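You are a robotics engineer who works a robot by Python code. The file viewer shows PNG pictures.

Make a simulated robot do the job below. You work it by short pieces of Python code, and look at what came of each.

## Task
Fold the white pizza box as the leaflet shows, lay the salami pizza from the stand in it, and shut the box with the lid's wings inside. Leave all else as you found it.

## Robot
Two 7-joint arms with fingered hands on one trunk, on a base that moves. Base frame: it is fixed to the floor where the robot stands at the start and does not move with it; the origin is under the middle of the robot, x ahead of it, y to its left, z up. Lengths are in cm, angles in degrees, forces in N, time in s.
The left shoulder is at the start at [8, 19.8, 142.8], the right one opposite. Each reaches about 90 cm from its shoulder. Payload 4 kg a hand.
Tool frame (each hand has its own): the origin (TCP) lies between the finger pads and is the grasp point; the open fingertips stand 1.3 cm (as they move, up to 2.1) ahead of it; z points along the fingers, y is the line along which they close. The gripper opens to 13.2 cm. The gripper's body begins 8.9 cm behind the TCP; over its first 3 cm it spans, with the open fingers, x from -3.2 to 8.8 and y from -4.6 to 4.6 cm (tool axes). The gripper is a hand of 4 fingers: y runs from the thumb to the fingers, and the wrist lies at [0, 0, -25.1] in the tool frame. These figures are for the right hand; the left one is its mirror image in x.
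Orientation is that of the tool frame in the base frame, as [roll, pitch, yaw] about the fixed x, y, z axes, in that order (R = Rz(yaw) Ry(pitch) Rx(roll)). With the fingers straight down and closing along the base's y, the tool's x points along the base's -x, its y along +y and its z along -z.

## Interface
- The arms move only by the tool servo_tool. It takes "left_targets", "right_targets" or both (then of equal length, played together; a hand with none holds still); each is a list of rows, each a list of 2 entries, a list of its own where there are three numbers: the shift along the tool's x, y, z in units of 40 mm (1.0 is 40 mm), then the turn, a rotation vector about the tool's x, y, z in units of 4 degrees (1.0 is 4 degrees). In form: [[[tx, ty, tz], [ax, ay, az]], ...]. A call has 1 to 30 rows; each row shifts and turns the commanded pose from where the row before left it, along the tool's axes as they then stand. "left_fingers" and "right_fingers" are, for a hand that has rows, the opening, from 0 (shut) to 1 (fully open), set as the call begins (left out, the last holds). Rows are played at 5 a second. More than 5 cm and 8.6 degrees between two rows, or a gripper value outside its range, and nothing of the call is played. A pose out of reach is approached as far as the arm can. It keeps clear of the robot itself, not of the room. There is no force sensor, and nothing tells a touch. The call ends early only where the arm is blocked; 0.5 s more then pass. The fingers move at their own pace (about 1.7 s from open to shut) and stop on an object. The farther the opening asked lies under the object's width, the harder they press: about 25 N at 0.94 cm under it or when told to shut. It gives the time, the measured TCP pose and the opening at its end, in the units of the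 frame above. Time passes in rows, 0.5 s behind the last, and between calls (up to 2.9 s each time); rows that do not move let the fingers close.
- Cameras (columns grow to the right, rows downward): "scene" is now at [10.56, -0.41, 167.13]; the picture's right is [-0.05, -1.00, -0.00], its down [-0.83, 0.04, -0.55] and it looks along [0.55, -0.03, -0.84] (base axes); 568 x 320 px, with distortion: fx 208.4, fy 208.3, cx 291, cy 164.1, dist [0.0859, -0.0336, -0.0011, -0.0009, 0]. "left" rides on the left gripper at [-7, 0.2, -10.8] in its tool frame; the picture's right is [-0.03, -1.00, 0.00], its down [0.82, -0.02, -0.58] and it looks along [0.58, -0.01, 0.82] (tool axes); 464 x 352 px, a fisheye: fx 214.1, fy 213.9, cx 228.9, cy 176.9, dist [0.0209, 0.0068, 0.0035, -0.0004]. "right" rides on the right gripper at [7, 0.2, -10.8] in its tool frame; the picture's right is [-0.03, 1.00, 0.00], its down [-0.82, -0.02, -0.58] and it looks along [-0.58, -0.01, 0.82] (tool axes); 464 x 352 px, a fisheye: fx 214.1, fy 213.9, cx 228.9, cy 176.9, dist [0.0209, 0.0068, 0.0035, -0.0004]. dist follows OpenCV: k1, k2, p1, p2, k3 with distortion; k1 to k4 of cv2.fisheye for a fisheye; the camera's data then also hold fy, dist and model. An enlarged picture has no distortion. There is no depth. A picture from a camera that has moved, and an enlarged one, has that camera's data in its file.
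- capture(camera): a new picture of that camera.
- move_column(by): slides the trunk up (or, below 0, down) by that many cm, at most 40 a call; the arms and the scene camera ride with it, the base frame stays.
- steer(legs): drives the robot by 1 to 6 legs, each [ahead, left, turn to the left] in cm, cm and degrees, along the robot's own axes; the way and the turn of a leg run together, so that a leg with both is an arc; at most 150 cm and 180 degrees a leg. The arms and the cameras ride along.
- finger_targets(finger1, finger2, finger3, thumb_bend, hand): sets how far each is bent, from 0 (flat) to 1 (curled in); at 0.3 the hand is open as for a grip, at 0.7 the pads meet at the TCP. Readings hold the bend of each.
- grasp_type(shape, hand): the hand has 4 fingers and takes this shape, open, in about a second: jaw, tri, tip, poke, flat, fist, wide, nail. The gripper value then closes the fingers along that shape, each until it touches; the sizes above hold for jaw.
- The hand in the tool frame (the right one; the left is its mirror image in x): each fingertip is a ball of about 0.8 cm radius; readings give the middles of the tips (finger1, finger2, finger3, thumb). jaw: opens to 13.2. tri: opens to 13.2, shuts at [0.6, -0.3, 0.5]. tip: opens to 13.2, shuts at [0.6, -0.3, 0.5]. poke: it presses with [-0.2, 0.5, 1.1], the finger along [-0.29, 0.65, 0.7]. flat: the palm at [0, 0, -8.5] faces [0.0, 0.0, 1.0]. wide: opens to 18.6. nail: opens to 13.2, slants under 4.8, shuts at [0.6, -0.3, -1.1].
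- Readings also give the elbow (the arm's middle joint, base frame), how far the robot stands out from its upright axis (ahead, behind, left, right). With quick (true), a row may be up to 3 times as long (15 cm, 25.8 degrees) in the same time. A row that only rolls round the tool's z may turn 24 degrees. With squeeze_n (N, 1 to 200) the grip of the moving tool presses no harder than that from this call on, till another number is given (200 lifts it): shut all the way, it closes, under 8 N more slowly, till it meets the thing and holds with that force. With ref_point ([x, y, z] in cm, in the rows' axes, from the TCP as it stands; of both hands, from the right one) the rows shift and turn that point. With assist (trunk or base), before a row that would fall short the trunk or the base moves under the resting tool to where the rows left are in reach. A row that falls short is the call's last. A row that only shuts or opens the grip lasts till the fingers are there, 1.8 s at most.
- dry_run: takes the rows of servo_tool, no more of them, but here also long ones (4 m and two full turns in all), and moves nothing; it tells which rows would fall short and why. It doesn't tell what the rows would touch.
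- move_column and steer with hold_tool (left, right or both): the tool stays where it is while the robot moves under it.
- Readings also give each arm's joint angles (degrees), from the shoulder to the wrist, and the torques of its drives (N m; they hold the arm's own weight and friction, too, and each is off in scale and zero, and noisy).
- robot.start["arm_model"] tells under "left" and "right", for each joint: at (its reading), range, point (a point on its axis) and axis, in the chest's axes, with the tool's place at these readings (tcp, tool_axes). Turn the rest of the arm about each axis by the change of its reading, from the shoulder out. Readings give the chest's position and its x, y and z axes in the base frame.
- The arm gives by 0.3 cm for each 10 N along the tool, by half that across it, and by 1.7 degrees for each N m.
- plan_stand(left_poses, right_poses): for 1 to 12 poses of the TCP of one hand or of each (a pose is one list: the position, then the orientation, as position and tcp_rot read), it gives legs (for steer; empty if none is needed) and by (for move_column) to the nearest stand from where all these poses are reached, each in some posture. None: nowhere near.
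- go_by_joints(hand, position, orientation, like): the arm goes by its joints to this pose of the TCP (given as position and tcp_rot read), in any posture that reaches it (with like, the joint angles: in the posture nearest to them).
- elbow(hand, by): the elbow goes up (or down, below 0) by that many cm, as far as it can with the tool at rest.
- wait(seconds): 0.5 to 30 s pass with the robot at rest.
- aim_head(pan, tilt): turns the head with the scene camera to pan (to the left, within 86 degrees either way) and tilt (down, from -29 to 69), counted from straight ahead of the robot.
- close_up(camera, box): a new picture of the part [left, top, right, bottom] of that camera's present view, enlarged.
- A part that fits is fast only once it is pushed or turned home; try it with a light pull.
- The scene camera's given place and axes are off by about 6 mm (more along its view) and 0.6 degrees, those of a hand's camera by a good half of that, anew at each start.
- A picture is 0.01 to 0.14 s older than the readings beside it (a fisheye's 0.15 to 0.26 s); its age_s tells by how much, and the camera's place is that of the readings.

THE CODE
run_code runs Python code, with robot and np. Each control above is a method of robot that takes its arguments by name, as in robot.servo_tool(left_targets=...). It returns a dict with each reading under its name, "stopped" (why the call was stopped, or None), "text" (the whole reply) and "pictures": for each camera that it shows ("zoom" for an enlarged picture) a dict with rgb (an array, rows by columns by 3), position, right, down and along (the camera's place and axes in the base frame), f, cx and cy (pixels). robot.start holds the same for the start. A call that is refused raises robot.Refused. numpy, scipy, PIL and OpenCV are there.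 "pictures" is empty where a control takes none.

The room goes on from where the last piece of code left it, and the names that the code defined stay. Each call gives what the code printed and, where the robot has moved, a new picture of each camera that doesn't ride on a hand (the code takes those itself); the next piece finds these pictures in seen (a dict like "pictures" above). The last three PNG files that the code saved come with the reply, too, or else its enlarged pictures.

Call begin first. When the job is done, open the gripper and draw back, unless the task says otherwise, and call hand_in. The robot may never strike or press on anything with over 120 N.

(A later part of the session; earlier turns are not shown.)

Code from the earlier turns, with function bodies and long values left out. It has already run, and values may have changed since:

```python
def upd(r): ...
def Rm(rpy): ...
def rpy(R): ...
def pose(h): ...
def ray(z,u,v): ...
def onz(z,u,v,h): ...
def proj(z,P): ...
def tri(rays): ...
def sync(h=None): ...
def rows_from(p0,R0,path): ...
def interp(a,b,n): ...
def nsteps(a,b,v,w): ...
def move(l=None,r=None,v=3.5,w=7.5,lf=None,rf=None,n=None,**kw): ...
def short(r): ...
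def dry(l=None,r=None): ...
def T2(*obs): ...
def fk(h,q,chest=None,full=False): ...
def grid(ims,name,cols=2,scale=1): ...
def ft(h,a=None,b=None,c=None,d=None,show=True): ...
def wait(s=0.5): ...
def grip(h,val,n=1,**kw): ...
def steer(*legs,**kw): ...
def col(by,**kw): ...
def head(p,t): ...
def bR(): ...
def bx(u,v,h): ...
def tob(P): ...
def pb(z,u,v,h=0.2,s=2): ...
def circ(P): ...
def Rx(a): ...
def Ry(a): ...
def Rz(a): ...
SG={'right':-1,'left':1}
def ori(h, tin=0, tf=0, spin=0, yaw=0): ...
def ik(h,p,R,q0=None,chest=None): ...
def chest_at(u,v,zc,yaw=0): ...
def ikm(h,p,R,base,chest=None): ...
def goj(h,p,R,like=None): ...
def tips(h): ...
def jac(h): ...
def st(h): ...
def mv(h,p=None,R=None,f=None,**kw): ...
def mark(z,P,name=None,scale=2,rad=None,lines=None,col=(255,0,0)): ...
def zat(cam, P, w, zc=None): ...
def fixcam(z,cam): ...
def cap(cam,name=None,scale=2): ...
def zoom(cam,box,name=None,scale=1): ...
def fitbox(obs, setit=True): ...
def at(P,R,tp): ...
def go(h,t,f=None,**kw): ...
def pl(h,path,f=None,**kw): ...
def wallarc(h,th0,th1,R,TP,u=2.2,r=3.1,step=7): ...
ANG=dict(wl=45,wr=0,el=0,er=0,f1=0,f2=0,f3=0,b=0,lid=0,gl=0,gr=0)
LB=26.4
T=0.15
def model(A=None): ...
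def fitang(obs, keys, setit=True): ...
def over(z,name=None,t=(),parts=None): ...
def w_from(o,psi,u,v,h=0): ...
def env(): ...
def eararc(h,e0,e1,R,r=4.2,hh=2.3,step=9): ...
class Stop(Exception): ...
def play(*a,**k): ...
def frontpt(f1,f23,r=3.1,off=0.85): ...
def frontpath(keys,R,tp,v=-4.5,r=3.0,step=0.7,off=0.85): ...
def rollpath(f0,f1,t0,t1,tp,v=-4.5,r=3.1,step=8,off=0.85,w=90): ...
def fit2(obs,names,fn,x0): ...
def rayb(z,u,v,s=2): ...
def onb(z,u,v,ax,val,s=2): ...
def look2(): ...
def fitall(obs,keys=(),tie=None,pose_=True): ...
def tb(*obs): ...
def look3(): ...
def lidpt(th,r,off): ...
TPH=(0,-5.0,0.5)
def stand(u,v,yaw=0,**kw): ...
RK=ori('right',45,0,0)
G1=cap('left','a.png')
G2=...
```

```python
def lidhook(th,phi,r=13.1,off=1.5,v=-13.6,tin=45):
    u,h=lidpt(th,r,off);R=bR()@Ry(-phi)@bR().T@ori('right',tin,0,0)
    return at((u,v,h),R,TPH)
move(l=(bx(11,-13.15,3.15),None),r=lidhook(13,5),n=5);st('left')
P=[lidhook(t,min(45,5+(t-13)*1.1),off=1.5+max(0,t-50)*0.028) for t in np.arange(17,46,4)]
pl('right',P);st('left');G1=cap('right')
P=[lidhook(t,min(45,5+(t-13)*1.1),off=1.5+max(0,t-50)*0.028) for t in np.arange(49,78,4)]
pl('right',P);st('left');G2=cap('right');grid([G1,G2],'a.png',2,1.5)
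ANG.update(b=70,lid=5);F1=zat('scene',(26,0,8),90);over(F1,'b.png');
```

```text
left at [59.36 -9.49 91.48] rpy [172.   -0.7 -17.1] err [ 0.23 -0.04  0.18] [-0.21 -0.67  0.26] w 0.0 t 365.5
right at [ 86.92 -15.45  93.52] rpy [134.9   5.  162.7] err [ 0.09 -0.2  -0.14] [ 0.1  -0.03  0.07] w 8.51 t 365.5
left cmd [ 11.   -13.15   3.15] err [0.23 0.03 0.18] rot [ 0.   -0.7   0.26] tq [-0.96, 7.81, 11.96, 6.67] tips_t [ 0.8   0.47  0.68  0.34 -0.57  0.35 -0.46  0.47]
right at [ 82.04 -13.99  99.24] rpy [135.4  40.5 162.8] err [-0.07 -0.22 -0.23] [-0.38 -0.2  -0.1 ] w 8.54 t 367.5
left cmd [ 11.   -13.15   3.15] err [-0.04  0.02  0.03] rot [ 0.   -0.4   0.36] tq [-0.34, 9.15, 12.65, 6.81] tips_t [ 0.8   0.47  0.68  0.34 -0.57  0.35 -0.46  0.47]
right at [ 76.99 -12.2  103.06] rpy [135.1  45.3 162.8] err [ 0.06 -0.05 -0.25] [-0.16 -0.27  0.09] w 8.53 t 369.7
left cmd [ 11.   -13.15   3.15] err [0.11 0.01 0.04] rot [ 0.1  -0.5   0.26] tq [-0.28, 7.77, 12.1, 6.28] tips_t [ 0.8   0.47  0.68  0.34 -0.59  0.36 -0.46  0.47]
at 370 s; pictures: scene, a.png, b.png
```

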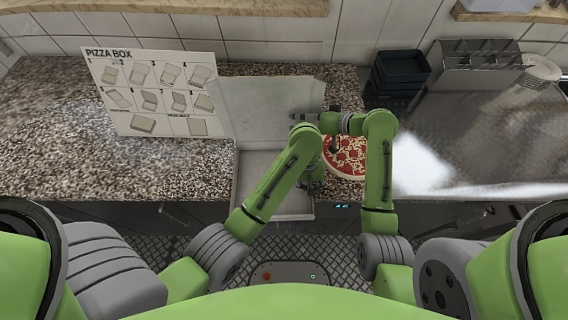

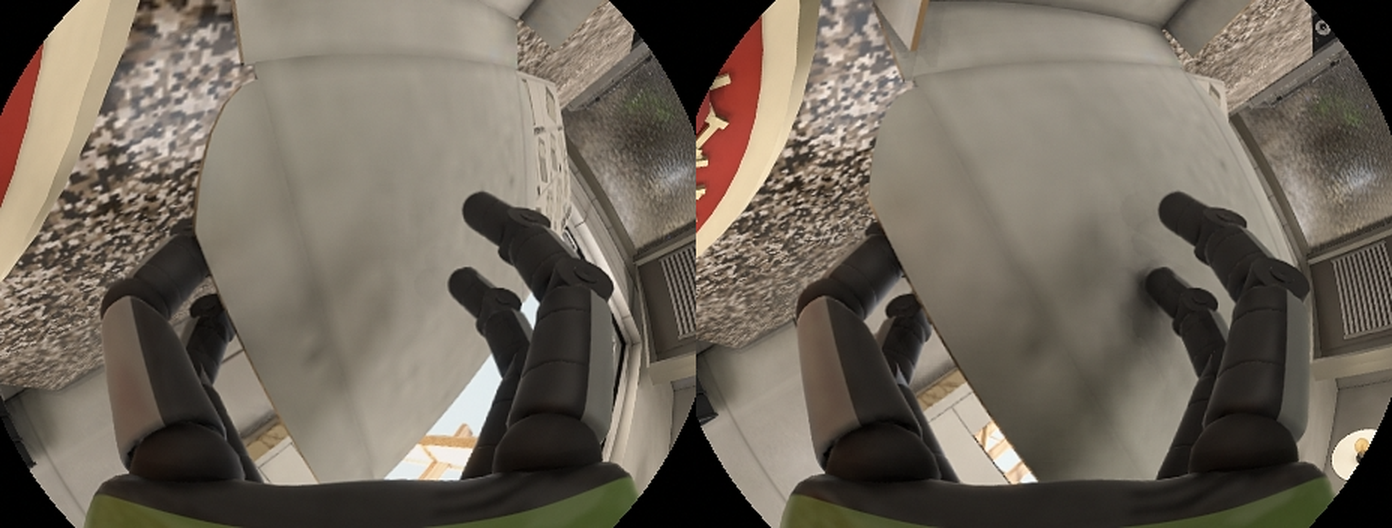

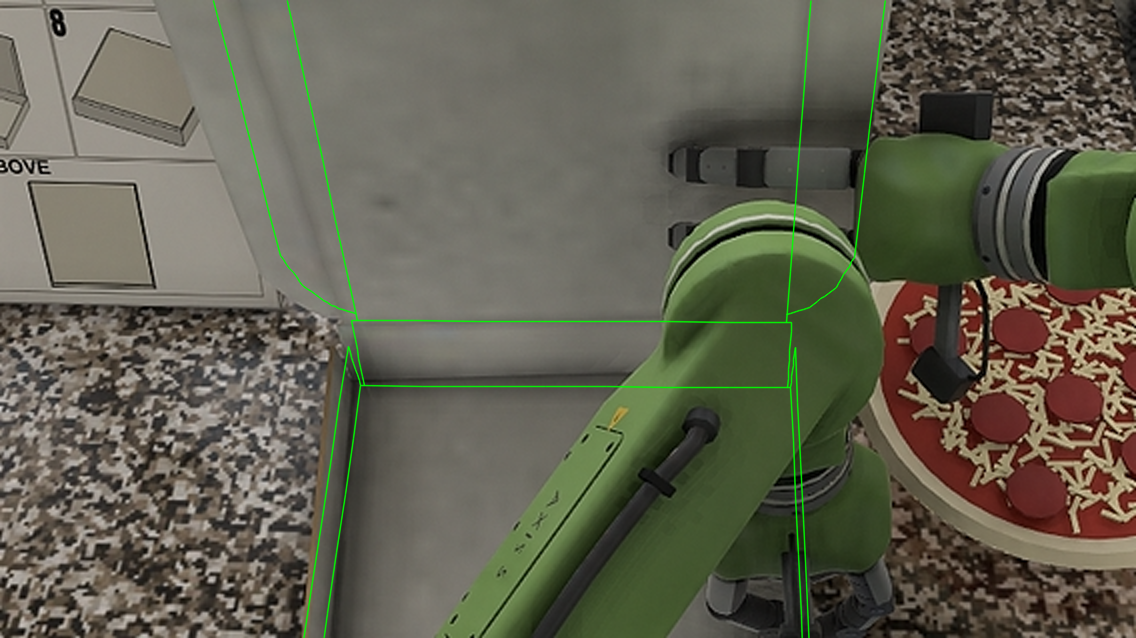

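```python
wait(25)
P=[lidhook(t,min(45,5+(t-13)*1.1),off=1.5+max(0,t-50)*0.028) for t in np.arange(73,36,-4)]
pl('right',P);G1=cap('right')
go('right',lidhook(37,31,v=-20),v=1.5);G2=cap('right');grid([G1,G2],'a.png',2,1.5)
ANG.update(b=50,lid=0);F1=zat('scene',(26,0,8),100);over(F1,'b.png');
```

```text
right at [ 83.59 -14.25  98.09] rpy [135.   31.3 162.8] err [ 0.03 -0.02 -0.22] [0.03 0.1  0.16] w 8.5 t 397.0
right at [ 81.86 -20.49  98.14] rpy [135.3  31.  162.8] err [ 0.19 -0.15 -0.18] [-0.25  0.08  0.01] w 8.5 t 398.6
at 399 s; pictures: scene, a.png, b.png
```

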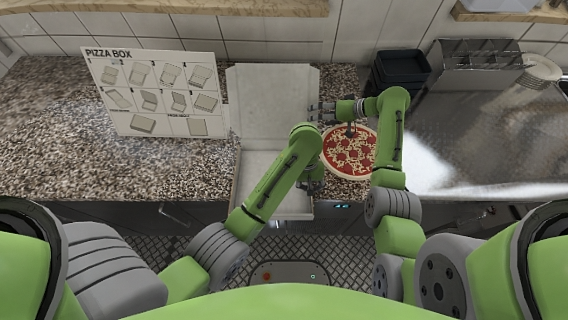

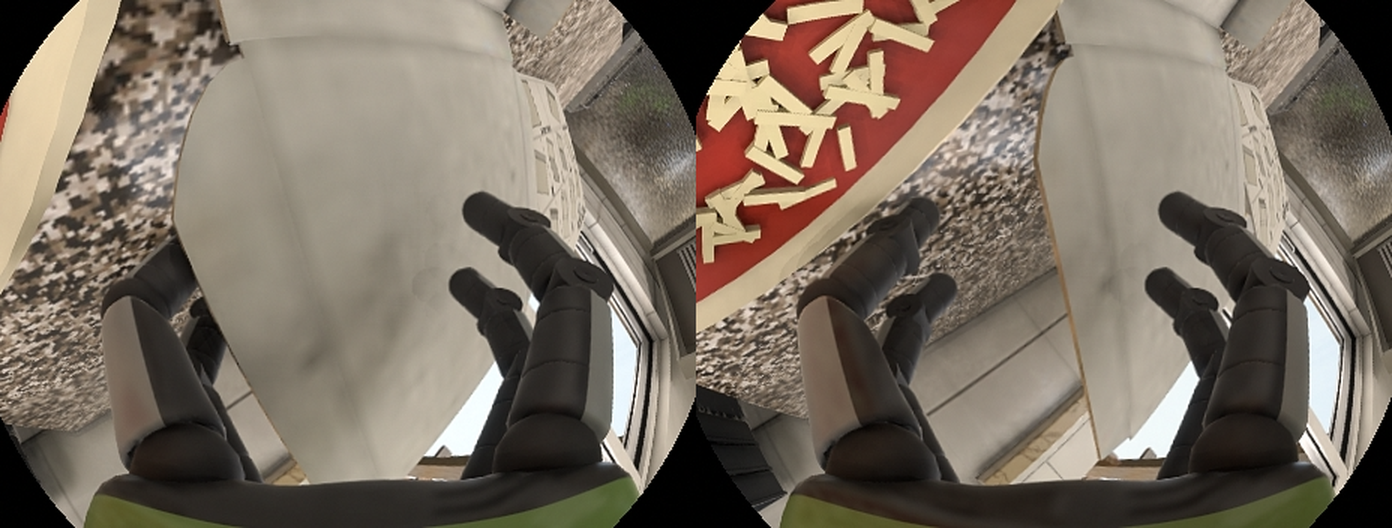

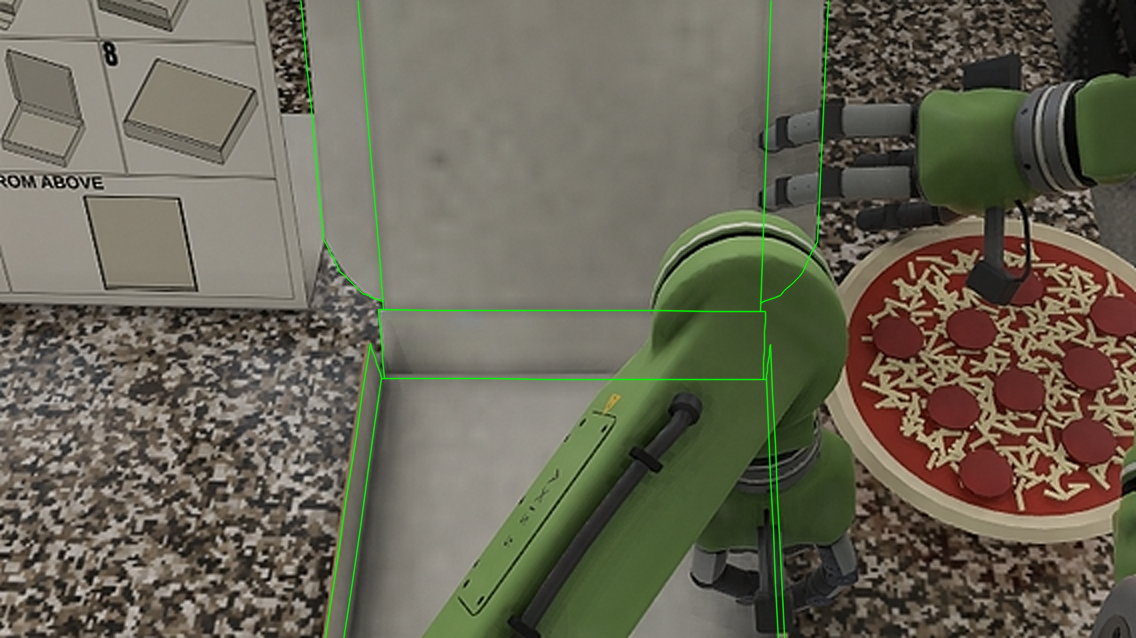

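```python
sc=fixcam(seen['scene'],'scene')
fitall([(G2,455,209,'gr',3),(G2,537,613,'gr',4),(G2,503,67,'b',2),(sc,472,127,'lid',1),(sc,618,127,'lid',2),(F1,380,311,'b',1),(F1,381,375,'base',1),(F1,369,346,'wl',2)],['b','lid'])
grip('left',0.2);sync('left')
mv('left',(11,-13.15,9),v=2)
go('right',lidhook(37,31,v=-23,r=15),v=2)
mv('left',(16,3,10),ori('left',0,10,0),f=0.8)
stand(-37,-4)
RLH=ori('left',0,22,0)
print(dry(l=[(bx(11.5,5,4),RLH),(bx(11.5,5,1),RLH)]))
print(dry(r=[lidhook(42,36,v=-21),lidhook(42,36),lidhook(80,50,off=2.3),lidhook(100,65,off=2.4),lidhook(122,85,off=2.6)]))
```

```text
shift [ 0.36 -0.51] turn 0.92 {'o': array([52.75,  5.78]), 'psi': np.float64(-16.44474633983696)} {'b': 50.6, 'lid': -4.3} res [0.04 0.33 0.53 0.34 0.17 0.19 0.19 0.37]
left w 2.63 [0.62, 0.62, 0.62, 0.62] [[-1.82, 2.16, 0.43], [1.77, 2.17, 0.44], [1.79, -2.11, 0.46], [-1.86, -2.13, 0.53]]
left at [59.51 -9.67 97.24] rpy [172.    0.1 -17.5] err [-0.07  0.27  0.09] [0. 0. 0.] w 2.62 t 401.1
right at [ 83.   -24.03  99.28] rpy [135.   31.  163.4] err [ 0.1  -0.25 -0.18] [-0.    0.   -0.16] w 8.5 t 402.0
left at [68.92  4.26 98.43] rpy [179.7 -10.  -16.5] err [-0.03  0.13  0.28] [-0.28  0.08 -0.11] w 10.36 t 403.5
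base [16.22, 12.63, -17.1] None []
stand [-36.98  -3.78] -0.6552536601630408
every row is in reach
left fingertips at the last pose, as now bent (base frame): [[62.2, 1.9, 88.0], [65.4, 0.9, 89.3], [68.9, 12.6, 89.3], [65.6, 13.6, 87.9]]
every row is in reach
right fingertips at the last pose, as now bent (base frame): [[64.8, -4.6, 99.6], [65.1, -4.7, 103.2], [69.9, -13.5, 102.6], [69.6, -13.5, 98.9]]
at 405 s; pictures: scene
```

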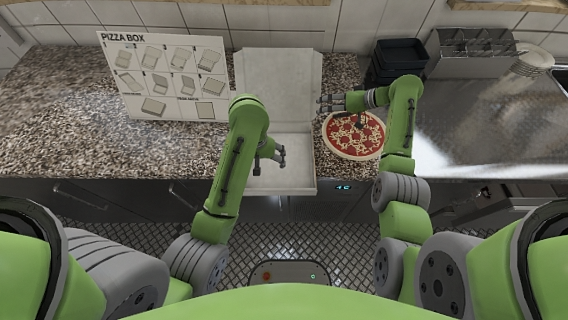

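```python
mv('left',(12.5,4,4),RLH)
for hh in[2.4,1.6,1.0]:
    mv('left',(12.5,4,hh),v=0.7,verbose=False);st('left')
F1=zat('scene',(22,0,8),110);over(F1,'a.png');
F2=zat('scene',(13,0,2),70);over(F2,'b.png');
```

```text
left at [65.93  6.06 92.15] rpy [179.8 -21.7 -16.3] err [ 0.05 -0.02  0.  ] [-0.09  0.34  0.07] w 10.44 t 406.8
left cmd [12.5  4.   2.4] err [0.08 0.14 0.1 ] rot [-0.19  0.3   0.07] tq [0.02, 6.72, 12.14, 7.32] tips_t [ 6.01  0.49  6.06  0.53 -5.98  0.49 -6.11  0.51]
left cmd [12.5  4.   1.6] err [ 0.18 -0.08  0.58] rot [-0.46  0.1   0.06] tq [-0.22, 3.25, 6.9, 2.64] tips_t [ 6.01  0.49  6.06  0.53 -5.98  0.49 -6.23  0.52]
left cmd [12.5  4.   1. ] err [ 0.16 -0.06  1.2 ] rot [-0.46  0.1   0.16] tq [-0.45, -0.45, 1.67, -1.22] tips_t [ 6.01  0.49  6.06  0.53 -5.98  0.49 -6.23  0.52]
at 410 s; pictures: scene, a.png, b.png
```

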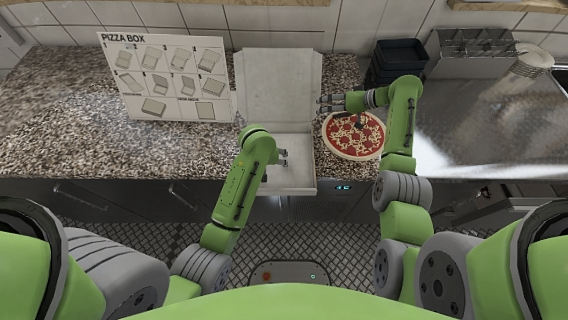

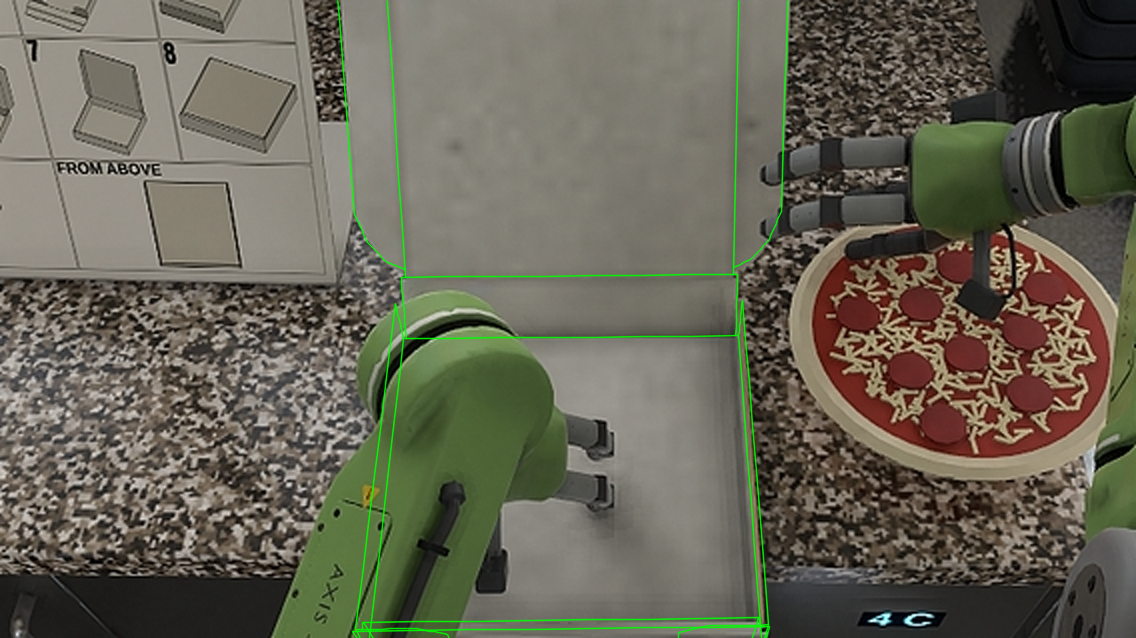

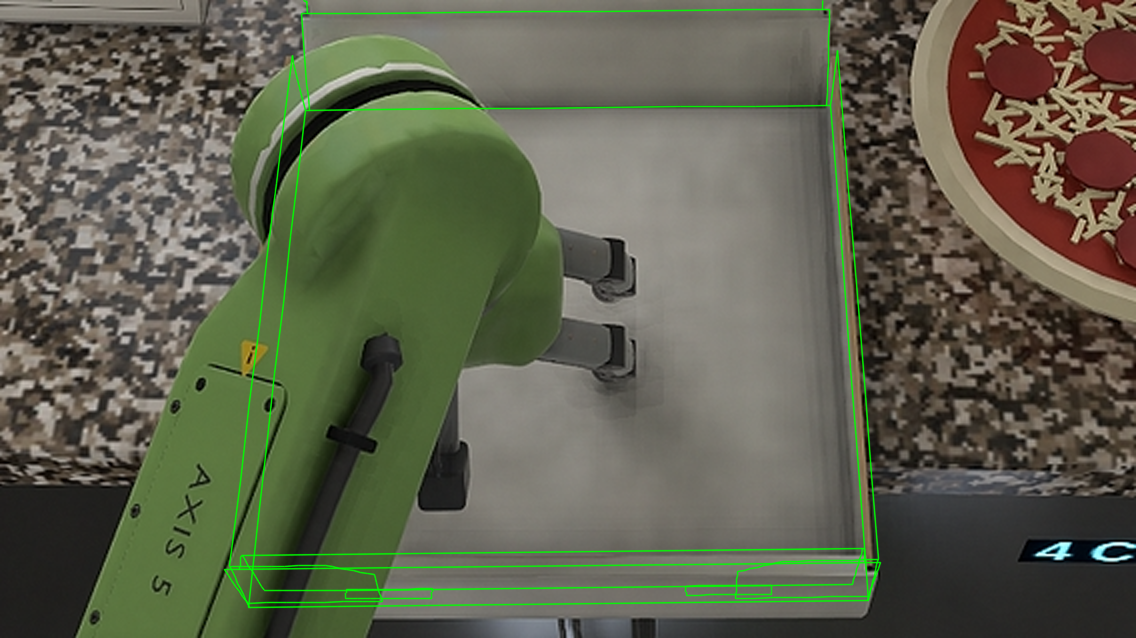

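```python
def lh2(t,**k): return lidhook(t,np.interp(t,[40,80,100,122],[35,58,72,88]),off=np.interp(t,[40,80,122],[1.6,2.1,2.5]),**k)
go('right',lh2(41,v=-21));ft('right',0.33,0.33,None,None)
go('right',lh2(41),v=1.5)
pl('right',[lh2(t) for t in np.arange(45,94,4)]);st('left');G1=cap('right')
pl('right',[lh2(t) for t in np.arange(96,109,3)]);st('left');G2=cap('right');grid([G1,G2],'a.png',2,1.5)
ANG.update(b=100,lid=12);F1=zat('scene',(22,0,8),110);over(F1,'b.png');cap('left','c.png');
```

```text
right at [ 81.52 -21.29  98.62] rpy [135.   35.4 163.5] err [ 0.16 -0.05 -0.22] [ 0.05  0.17 -0.06] w 8.5 t 411.7
[0.33, 0.33, 0.45, 0.42] [[1.8, 6.89, 0.57], [-1.86, 6.79, 0.39], [-1.82, -4.92, 0.54], [1.92, -4.89, 0.52]]
right at [ 83.71 -14.17  98.68] rpy [135.3  35.4 163.4] err [ 0.26 -0.03 -0.16] [-0.18  0.24 -0.33] w 10.49 t 414.3
right at [ 73.28 -11.24 102.91] rpy [135.1  67.3 163.7] err [ 0.12 -0.14 -0.1 ] [-0.09 -0.18  0.05] w 10.57 t 417.4
left cmd [12.5  4.   1. ] err [0.17 0.06 1.14] rot [-0.37  0.1   0.1 ] tq [-1.01, -1.13, 2.14, -0.46] tips_t [ 6.18  0.47  6.06  0.53 -5.98  0.49 -6.04  0.43]
right at [ 69.92 -10.27 102.36] rpy [135.4  77.7 164.2] err [ 0.16 -0.17  0.05] [-0.05  0.14  0.25] w 10.63 t 418.8
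left cmd [12.5  4.   1. ] err [0.18 0.07 1.13] rot [-0.28  0.2  -0.17] tq [-1.2, -0.59, 1.69, -0.62] tips_t [ 6.18  0.47  6.06  0.53 -5.98  0.49 -6.13  0.5 ]
at 419 s; pictures: scene, a.png, b.png, c.png
```

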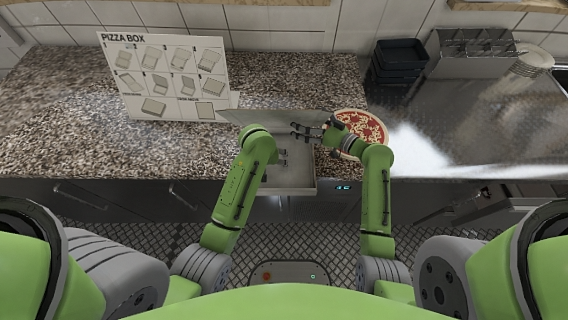

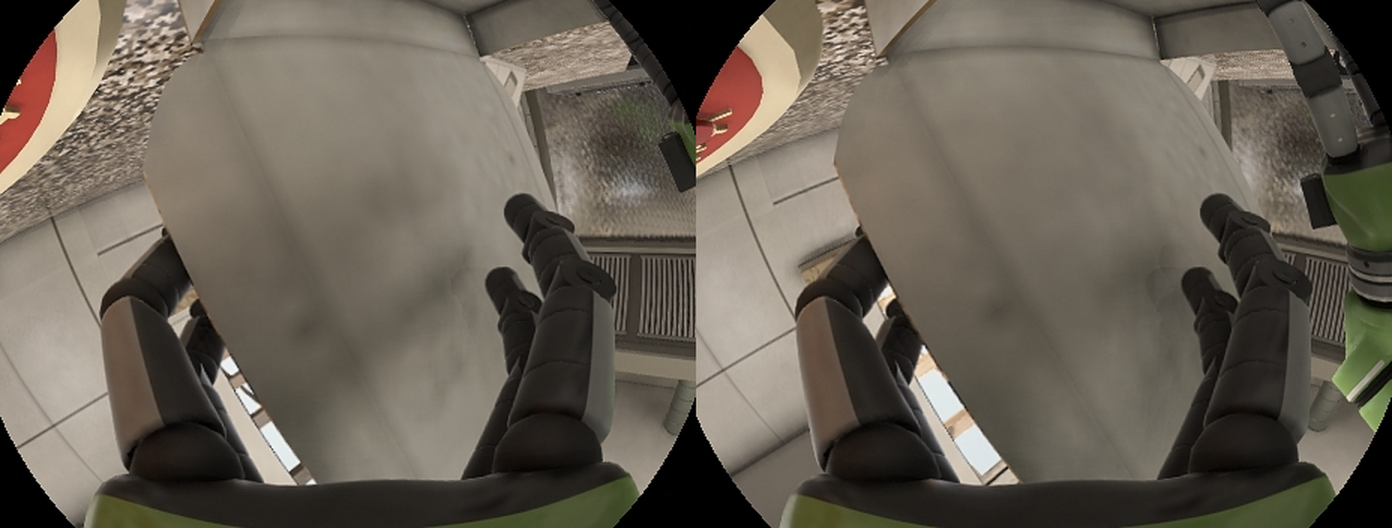

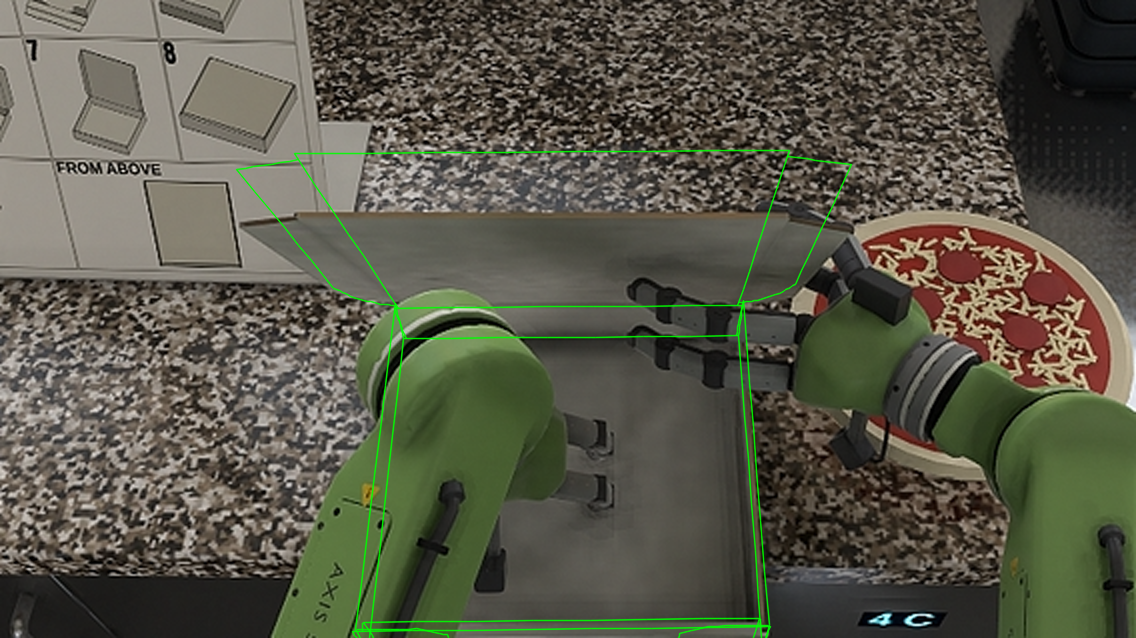

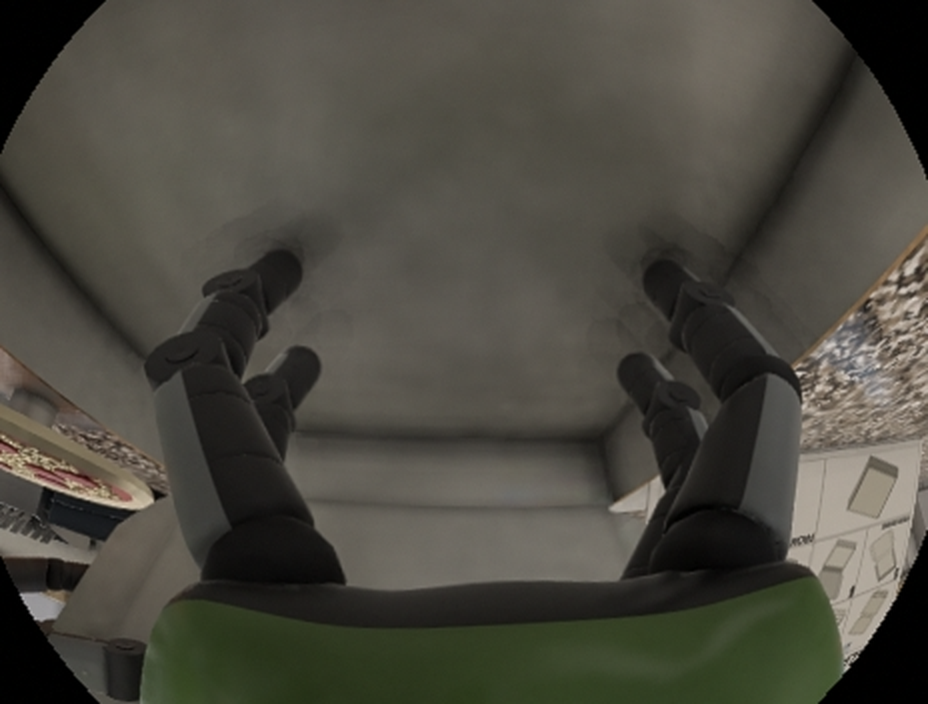

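```python
G3=cap('left')
fitall([(F1,297,214,'lid',1),(F1,789,211,'lid',2),(G3,609,509,'b',1),(G2,256,84,'b',2)],['b','lid'],pose_=False)
Z1=zoom('right',[90,0,180,70]);Z2=zoom('left',[270,200,350,275]);grid([over(Z1,parts=['b','wr']),over(Z2,parts=['b','wl'])],'a.png',2,0.8)
```

```text
shift [0. 0.] turn 0.0 {'o': array([52.75,  5.78]), 'psi': np.float64(-16.44474633983696)} {'b': 88.7, 'lid': 32.0} res [0.07 0.04 0.67 0.32]
at 419 s; pictures: a.png
```

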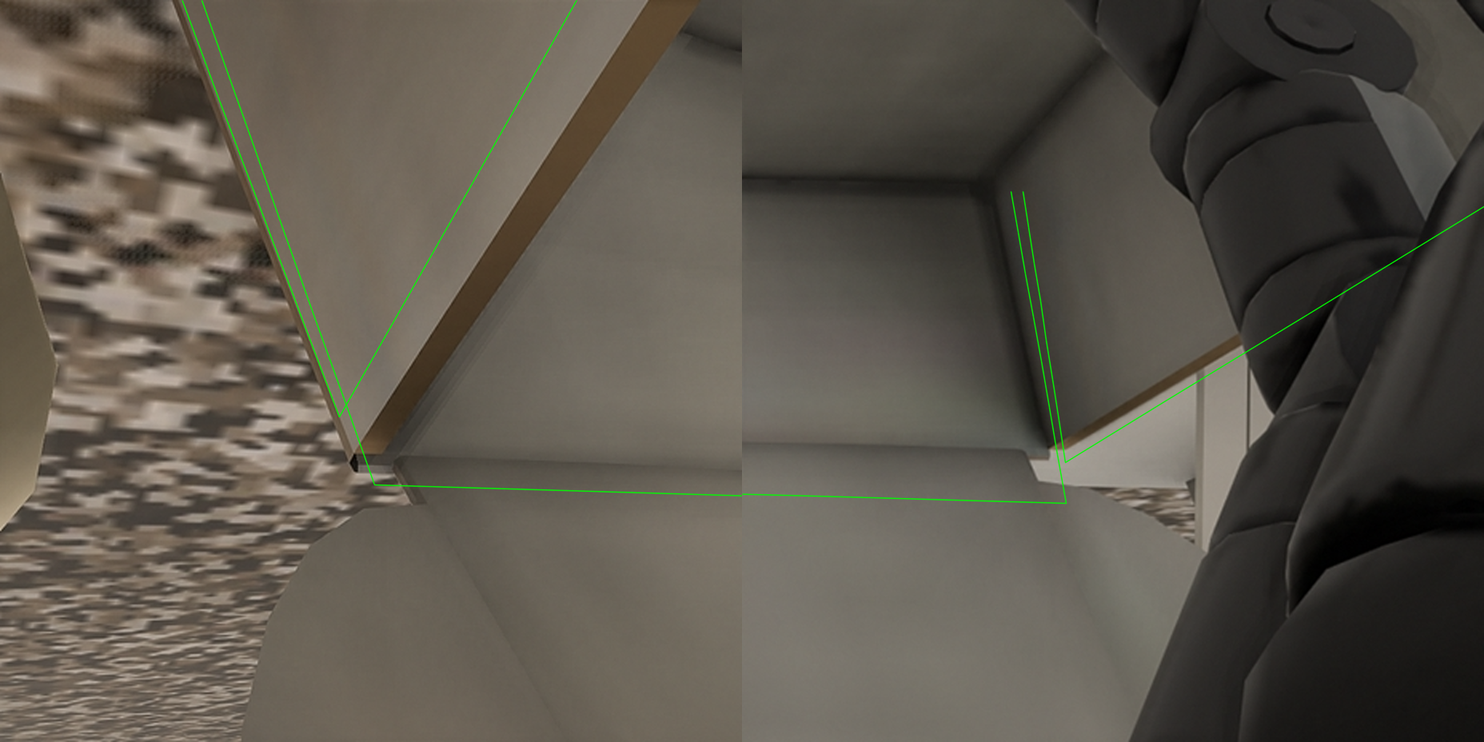

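```python
wait(30)
pl('right',[lh2(t) for t in np.arange(104,58,-4)])
go('right',lh2(60,v=-22,r=15),v=1.5)
G2=cap('right','a.png');ANG.update(b=68,lid=12);F1=zat('scene',(26,0,12),120);over(F1,'b.png');G3=cap('left');over(G3,'c.png',parts=['b','wl','wr']);
```

```text
right at [ 80.19 -13.47 101.32] rpy [134.8  46.4 163.4] err [-0.05 -0.28 -0.08] [ 0.16  0.06 -0.01] w 10.48 t 451.6
right at [ 78.97 -21.43 102.98] rpy [134.7  46.4 163.4] err [ 0.2   0.09 -0.06] [0.23 0.04 0.06] w 10.48 t 453.4
at 453 s; pictures: scene, a.png, b.png, c.png
```

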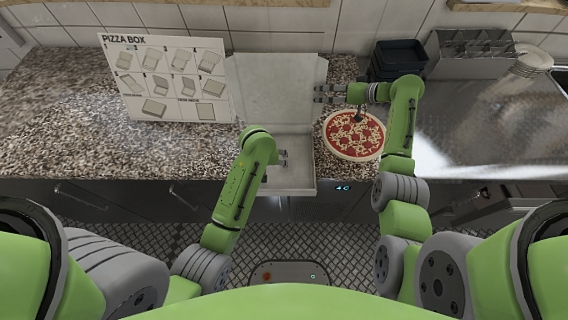

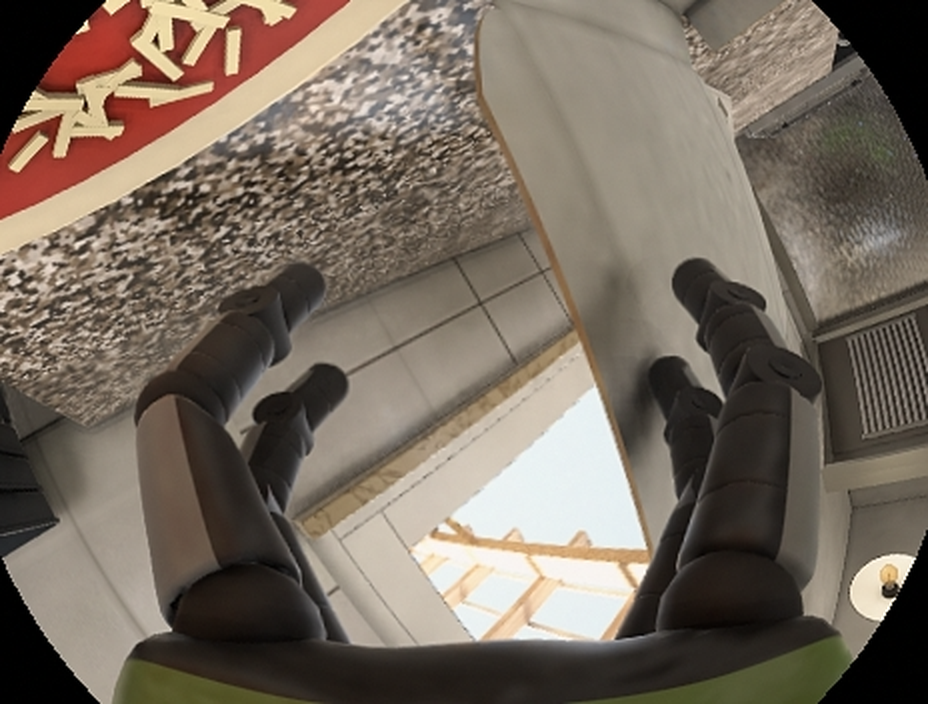

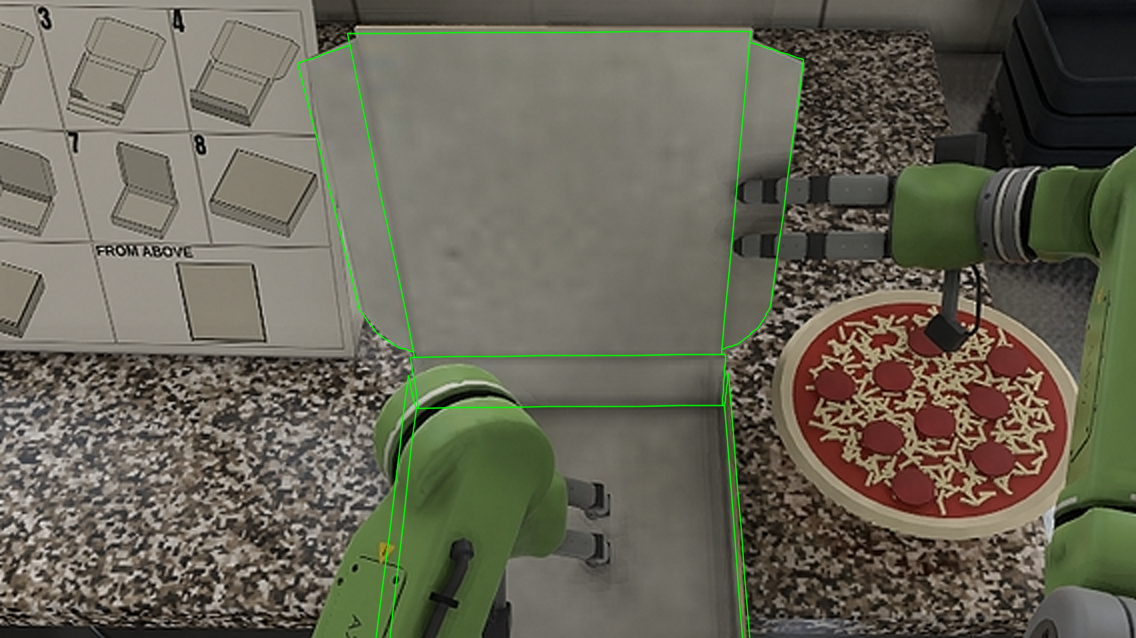

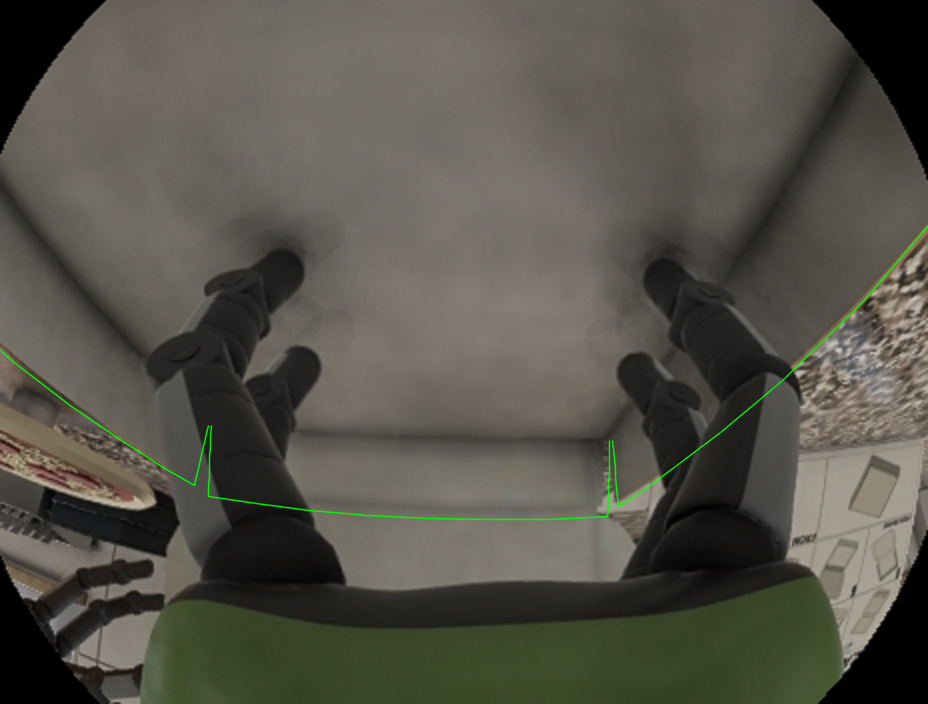

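```python
go('right',lh2(70,v=-27,r=16),v=1.5)
G2=cap('right','a.png');F1=zat('scene',(26,0,12),120);over(F1,'b.png');
Z2=zoom('left',[270,200,350,275]);over(Z2,'c.png',parts=['b','wl']);
```

```text
right at [ 75.53 -25.86 105.21] rpy [134.8  52.4 163.3] err [ 0.12 -0.12  0.17] [ 0.07 -0.18 -0.1 ] w 10.48 t 454.7
at 455 s; pictures: scene, a.png, b.png, c.png
```

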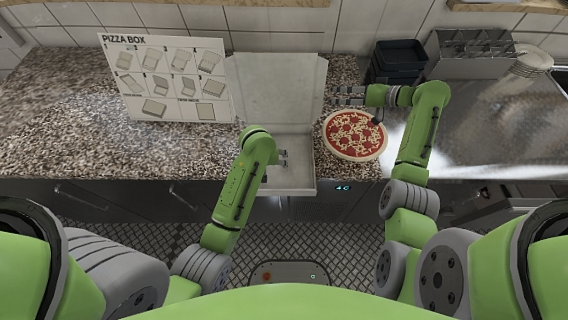

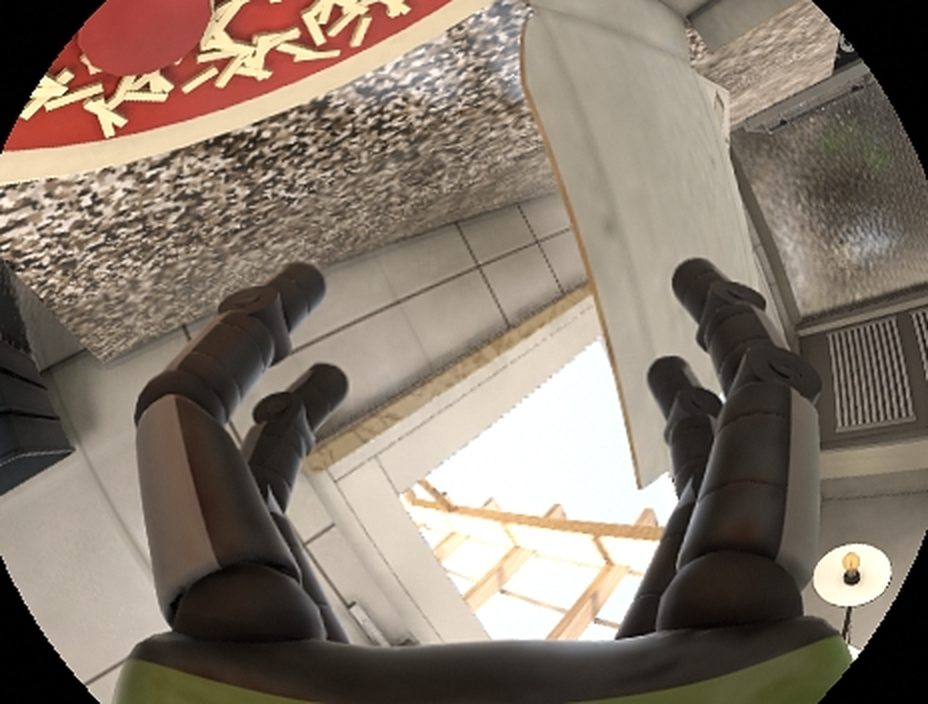

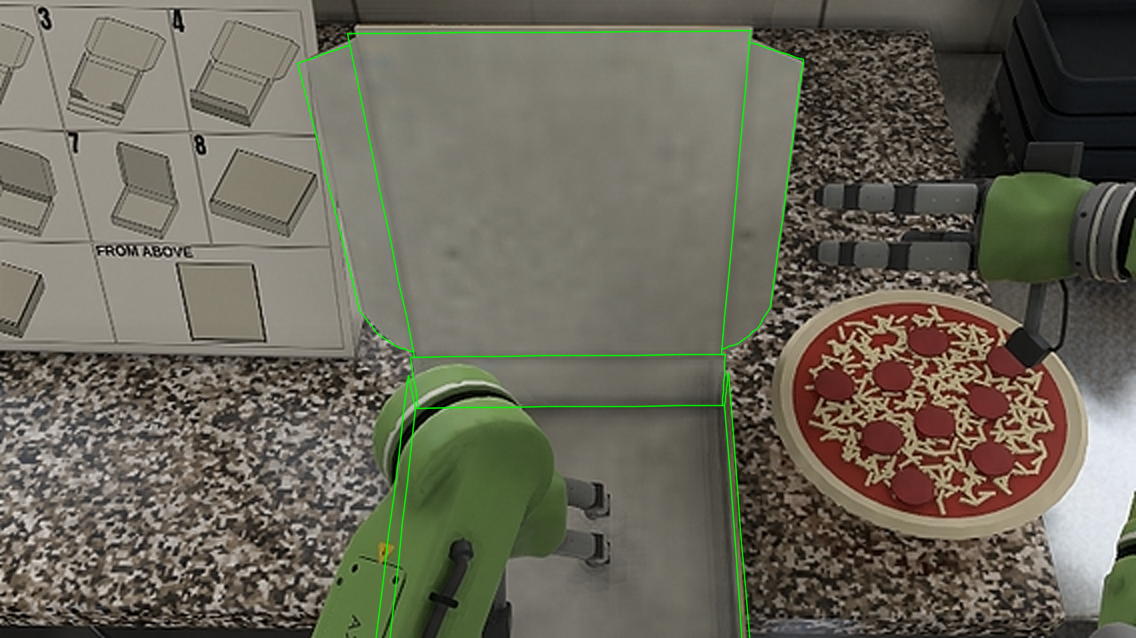

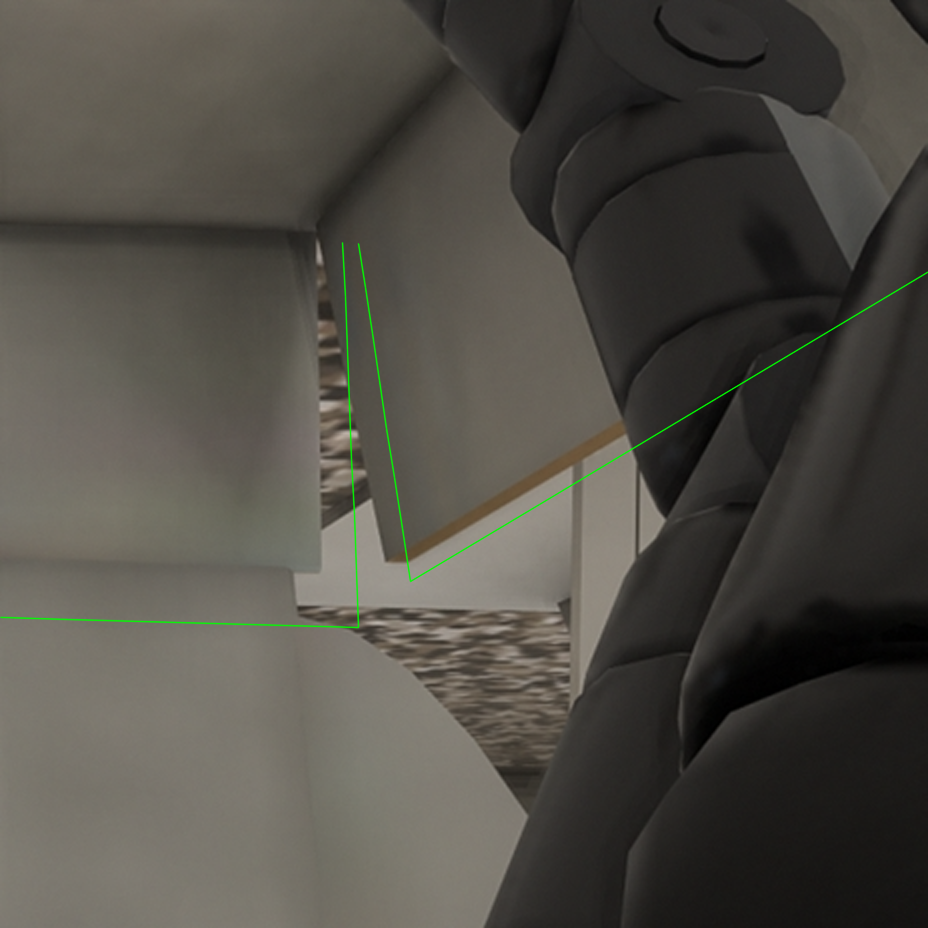

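```python
import inspect
_model=model
def model(A=None):
    M=_model(A);A=dict(ANG,**(A or {}));V=np.array([0,1.,0])
    o=np.array([LB,0,T]);a=np.radians(A['b']);d=np.array([np.cos(a),0,np.sin(a)])
    M['b']=np.array([o+13*V,o+13*V+4.55*d,o-13*V+4.55*d,o-13*V]);o=o+4.55*d
    a+=np.radians(A['lid']);d=np.array([np.cos(a),0,np.sin(a)]);n=np.array([-np.sin(a),0,np.cos(a)])
    M['lid']=np.array([o+12.58*V,o+12.58*V+25.9*d,o-12.58*V+25.9*d,o-12.58*V])
    for s,k in((1,'gl'),(-1,'gr')):
        t=np.radians(A[k]);g=s*V*np.cos(t)+n*np.sin(t);p=o+s*12.58*V
        M[k]=np.array([p+0.7*d,p+1.2*d+1.3*g,p+2.8*d+2.7*g,p+4.9*d+3.55*g,p+24.1*d+3.55*g,p+25.2*d])
    return M
ANG.update(b=65,lid=14)
sync('left')
mv('left',(12,5,12),v=2)
F1=zat('scene',(24,0,12),130)
def lidframe():
    a=np.radians(ANG['b']);o=np.array([LB+4.55*np.cos(a),0,T+4.55*np.sin(a)]);th=ANG['b']+ANG['lid'];a=np.radians(th)
    return o,np.array([np.cos(a),0,np.sin(a)]),np.array([-np.sin(a),0,np.cos(a)]),th
TPI=(0,5.0,0.5)
def wingpose(h,out,front,d=15,tin=22,tp=TPI,lag=0):
    o,ed,en,th=lidframe();P=o+d*ed+front*en+np.array([0,SG[h]*(12.58+out),0])
    return at(P,bR()@Ry(-th+lag)@bR().T@ori(h,tin,0,0),tp)
go('right',wingpose('right',8,10),f=0.64)
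move(l=wingpose('left',-2.2,8),r=wingpose('right',-2.2,8),lf=0.64)
for h in('left','right'):
    for b in [0.7,0.81,0.93]: ft(h,0.45,0.45,b,b,show=False);r=wait(0.5);print(h,b,r[h+'_fingertips'][2:])
    ft(h,0.45,0.45,0.5,0.5,show=False)
wait(0.5)
F1=zat('scene',(22,0,12),130);over(F1,'b.png');G1=cap('left');G2=cap('right');grid([over(G1,parts=['gl','lid']),over(G2,parts=['gr','lid'])],'a.png',2,0.8)
```

```text
left at [65.61  7.25 98.99] rpy [179.8 -21.9 -16.4] err [-0.07  0.07 -1.16] [ 0.18 -0.05 -0.03] w 10.37 t 456.5
right at [ 67.63 -25.09 108.7 ] rpy [157.7  78.9 163.2] err [ 0.25 -0.07 -0.09] [ 0.08  0.08 -0.06] w 8.15 t 457.9
left at [ 80.8   13.5  107.22] rpy [159.3 -79.1 -17.9] err [ 0.04  0.13 -1.19] [ 0.21 -0.17 -0.18] w 8.37 t 460.7
right at [ 72.36 -15.86 108.14] rpy [158.5  78.8 163.9] err [ 0.21 -0.06 -0.27] [-0.04  0.22 -0.15] w 8.37 t 460.7
left 0.7 [[1.77, -0.79, 0.66], [-1.85, -0.75, 0.42]]
left 0.81 [[1.82, 1.02, -0.98], [-1.75, 1.0, -0.58]]
left 0.93 [[1.77, 1.99, -3.01], [-1.81, 2.42, -2.95]]
right 0.7 [[-1.83, -0.87, 0.51], [1.9, -0.73, 0.64]]
right 0.81 [[-1.78, 0.99, -1.08], [1.88, 0.94, -0.56]]
right 0.93 [[-1.79, 2.01, -3.04], [2.0, 2.56, -3.04]]
at 475 s; pictures: scene, b.png, a.png
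```

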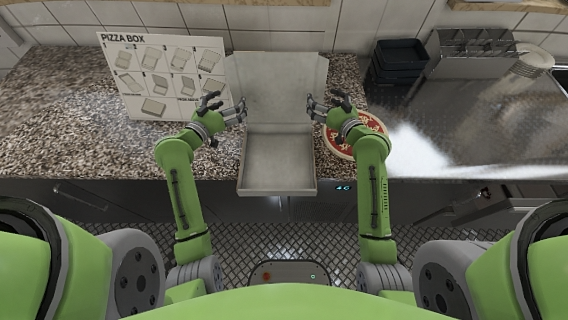

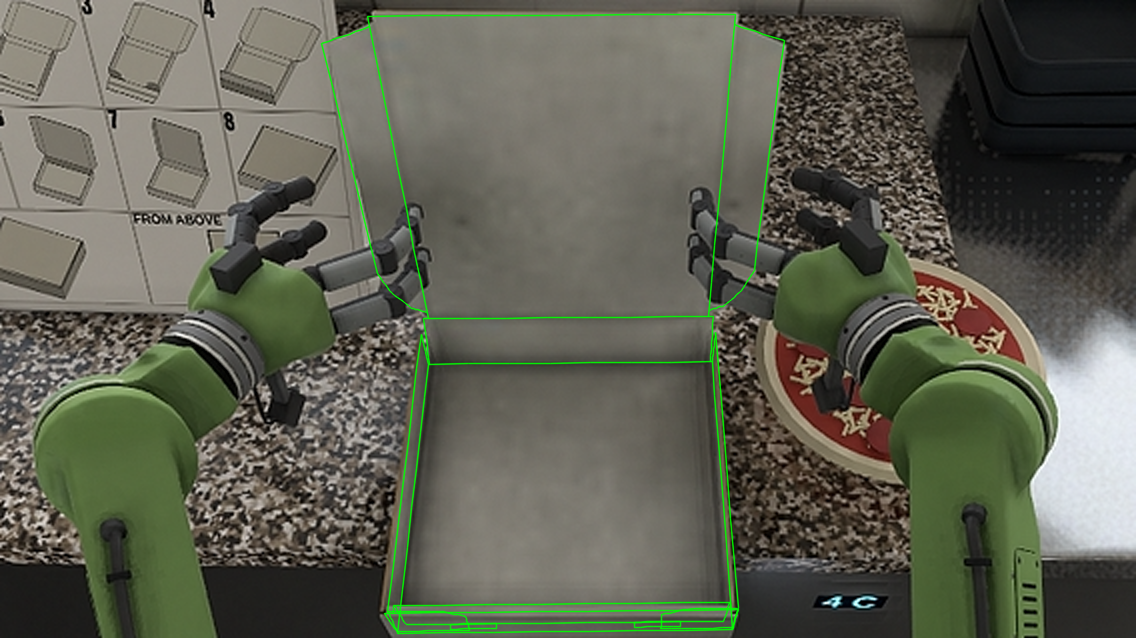

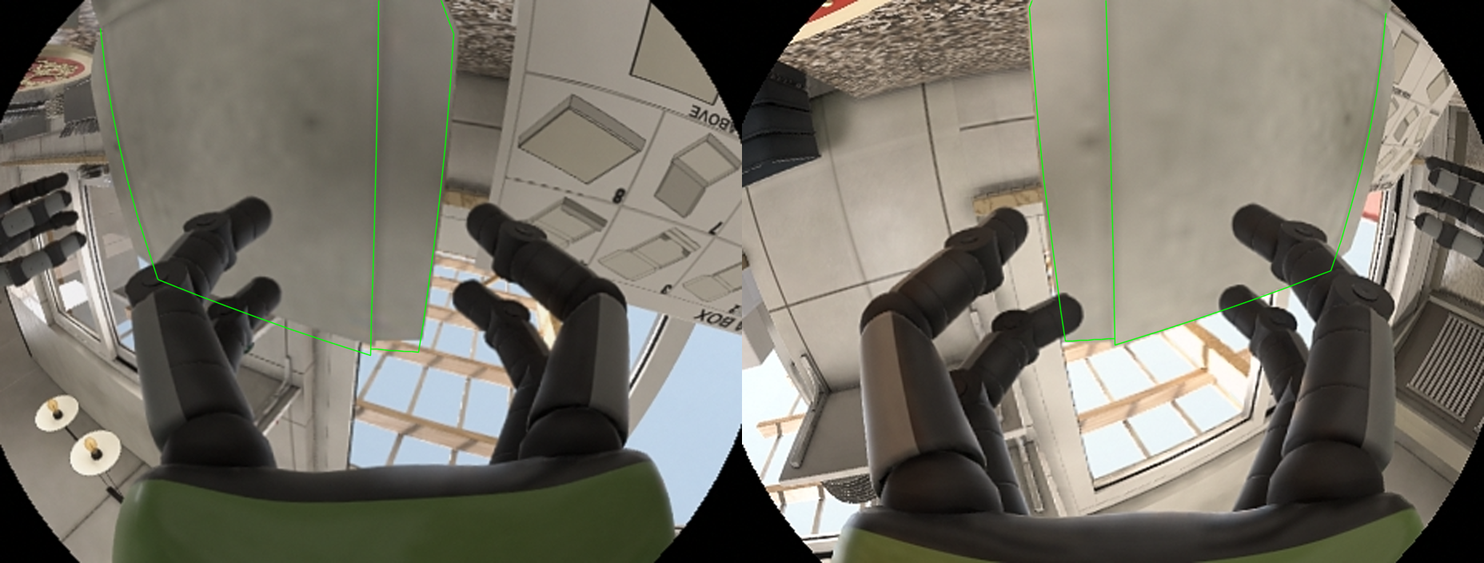

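```python
sync()
for h in('left','right'): ft(h,0.45,0.45,0.5,0.5)
move(l=wingpose('left',-2.2,4),r=wingpose('right',-2.2,4),v=2)
move(l=wingpose('left',-2.2,0.9),r=wingpose('right',-2.2,0.9),v=1)
F1=zat('scene',(26,0,16),90);over(F1,'b.png',t=['left','right'],parts=['gl','gr','lid']);G1=cap('left');G2=cap('right');grid([over(G1,parts=['gl','lid']),over(G2,parts=['gr','lid'])],'a.png',2,0.8)
```

```text
[0.45, 0.45, 0.5, 0.5] [[-1.83, 4.91, 0.5], [1.73, 4.88, 0.48], [1.79, -4.03, 0.48], [-1.73, -4.1, 0.49]]
[0.45, 0.45, 0.5, 0.5] [[1.81, 4.97, 0.56], [-1.76, 4.98, 0.69], [-1.85, -4.14, 0.42], [1.83, -4.1, 0.44]]
left at [ 84.6   12.14 107.63] rpy [159.4 -79.  -17.3] err [ 0.07 -0.12 -0.01] [ 0.26 -0.08  0.52] w 7.49 t 478.0
right at [ 75.85 -16.76 107.72] rpy [158.4  78.9 164. ] err [-0.07  0.15  0.08] [-0.05  0.12  0.05] w 7.51 t 478.0
left at [ 87.32  11.39 107.13] rpy [159.4 -79.  -17.4] err [-0.13 -0.    0.08] [ 0.26 -0.08  0.42] w 7.49 t 480.1
right at [ 78.74 -17.75 106.99] rpy [158.4  78.9 163.9] err [-0.1   0.02 -0.06] [-0.05  0.12 -0.05] w 7.51 t 480.1
at 480 s; pictures: scene, b.png, a.png
```

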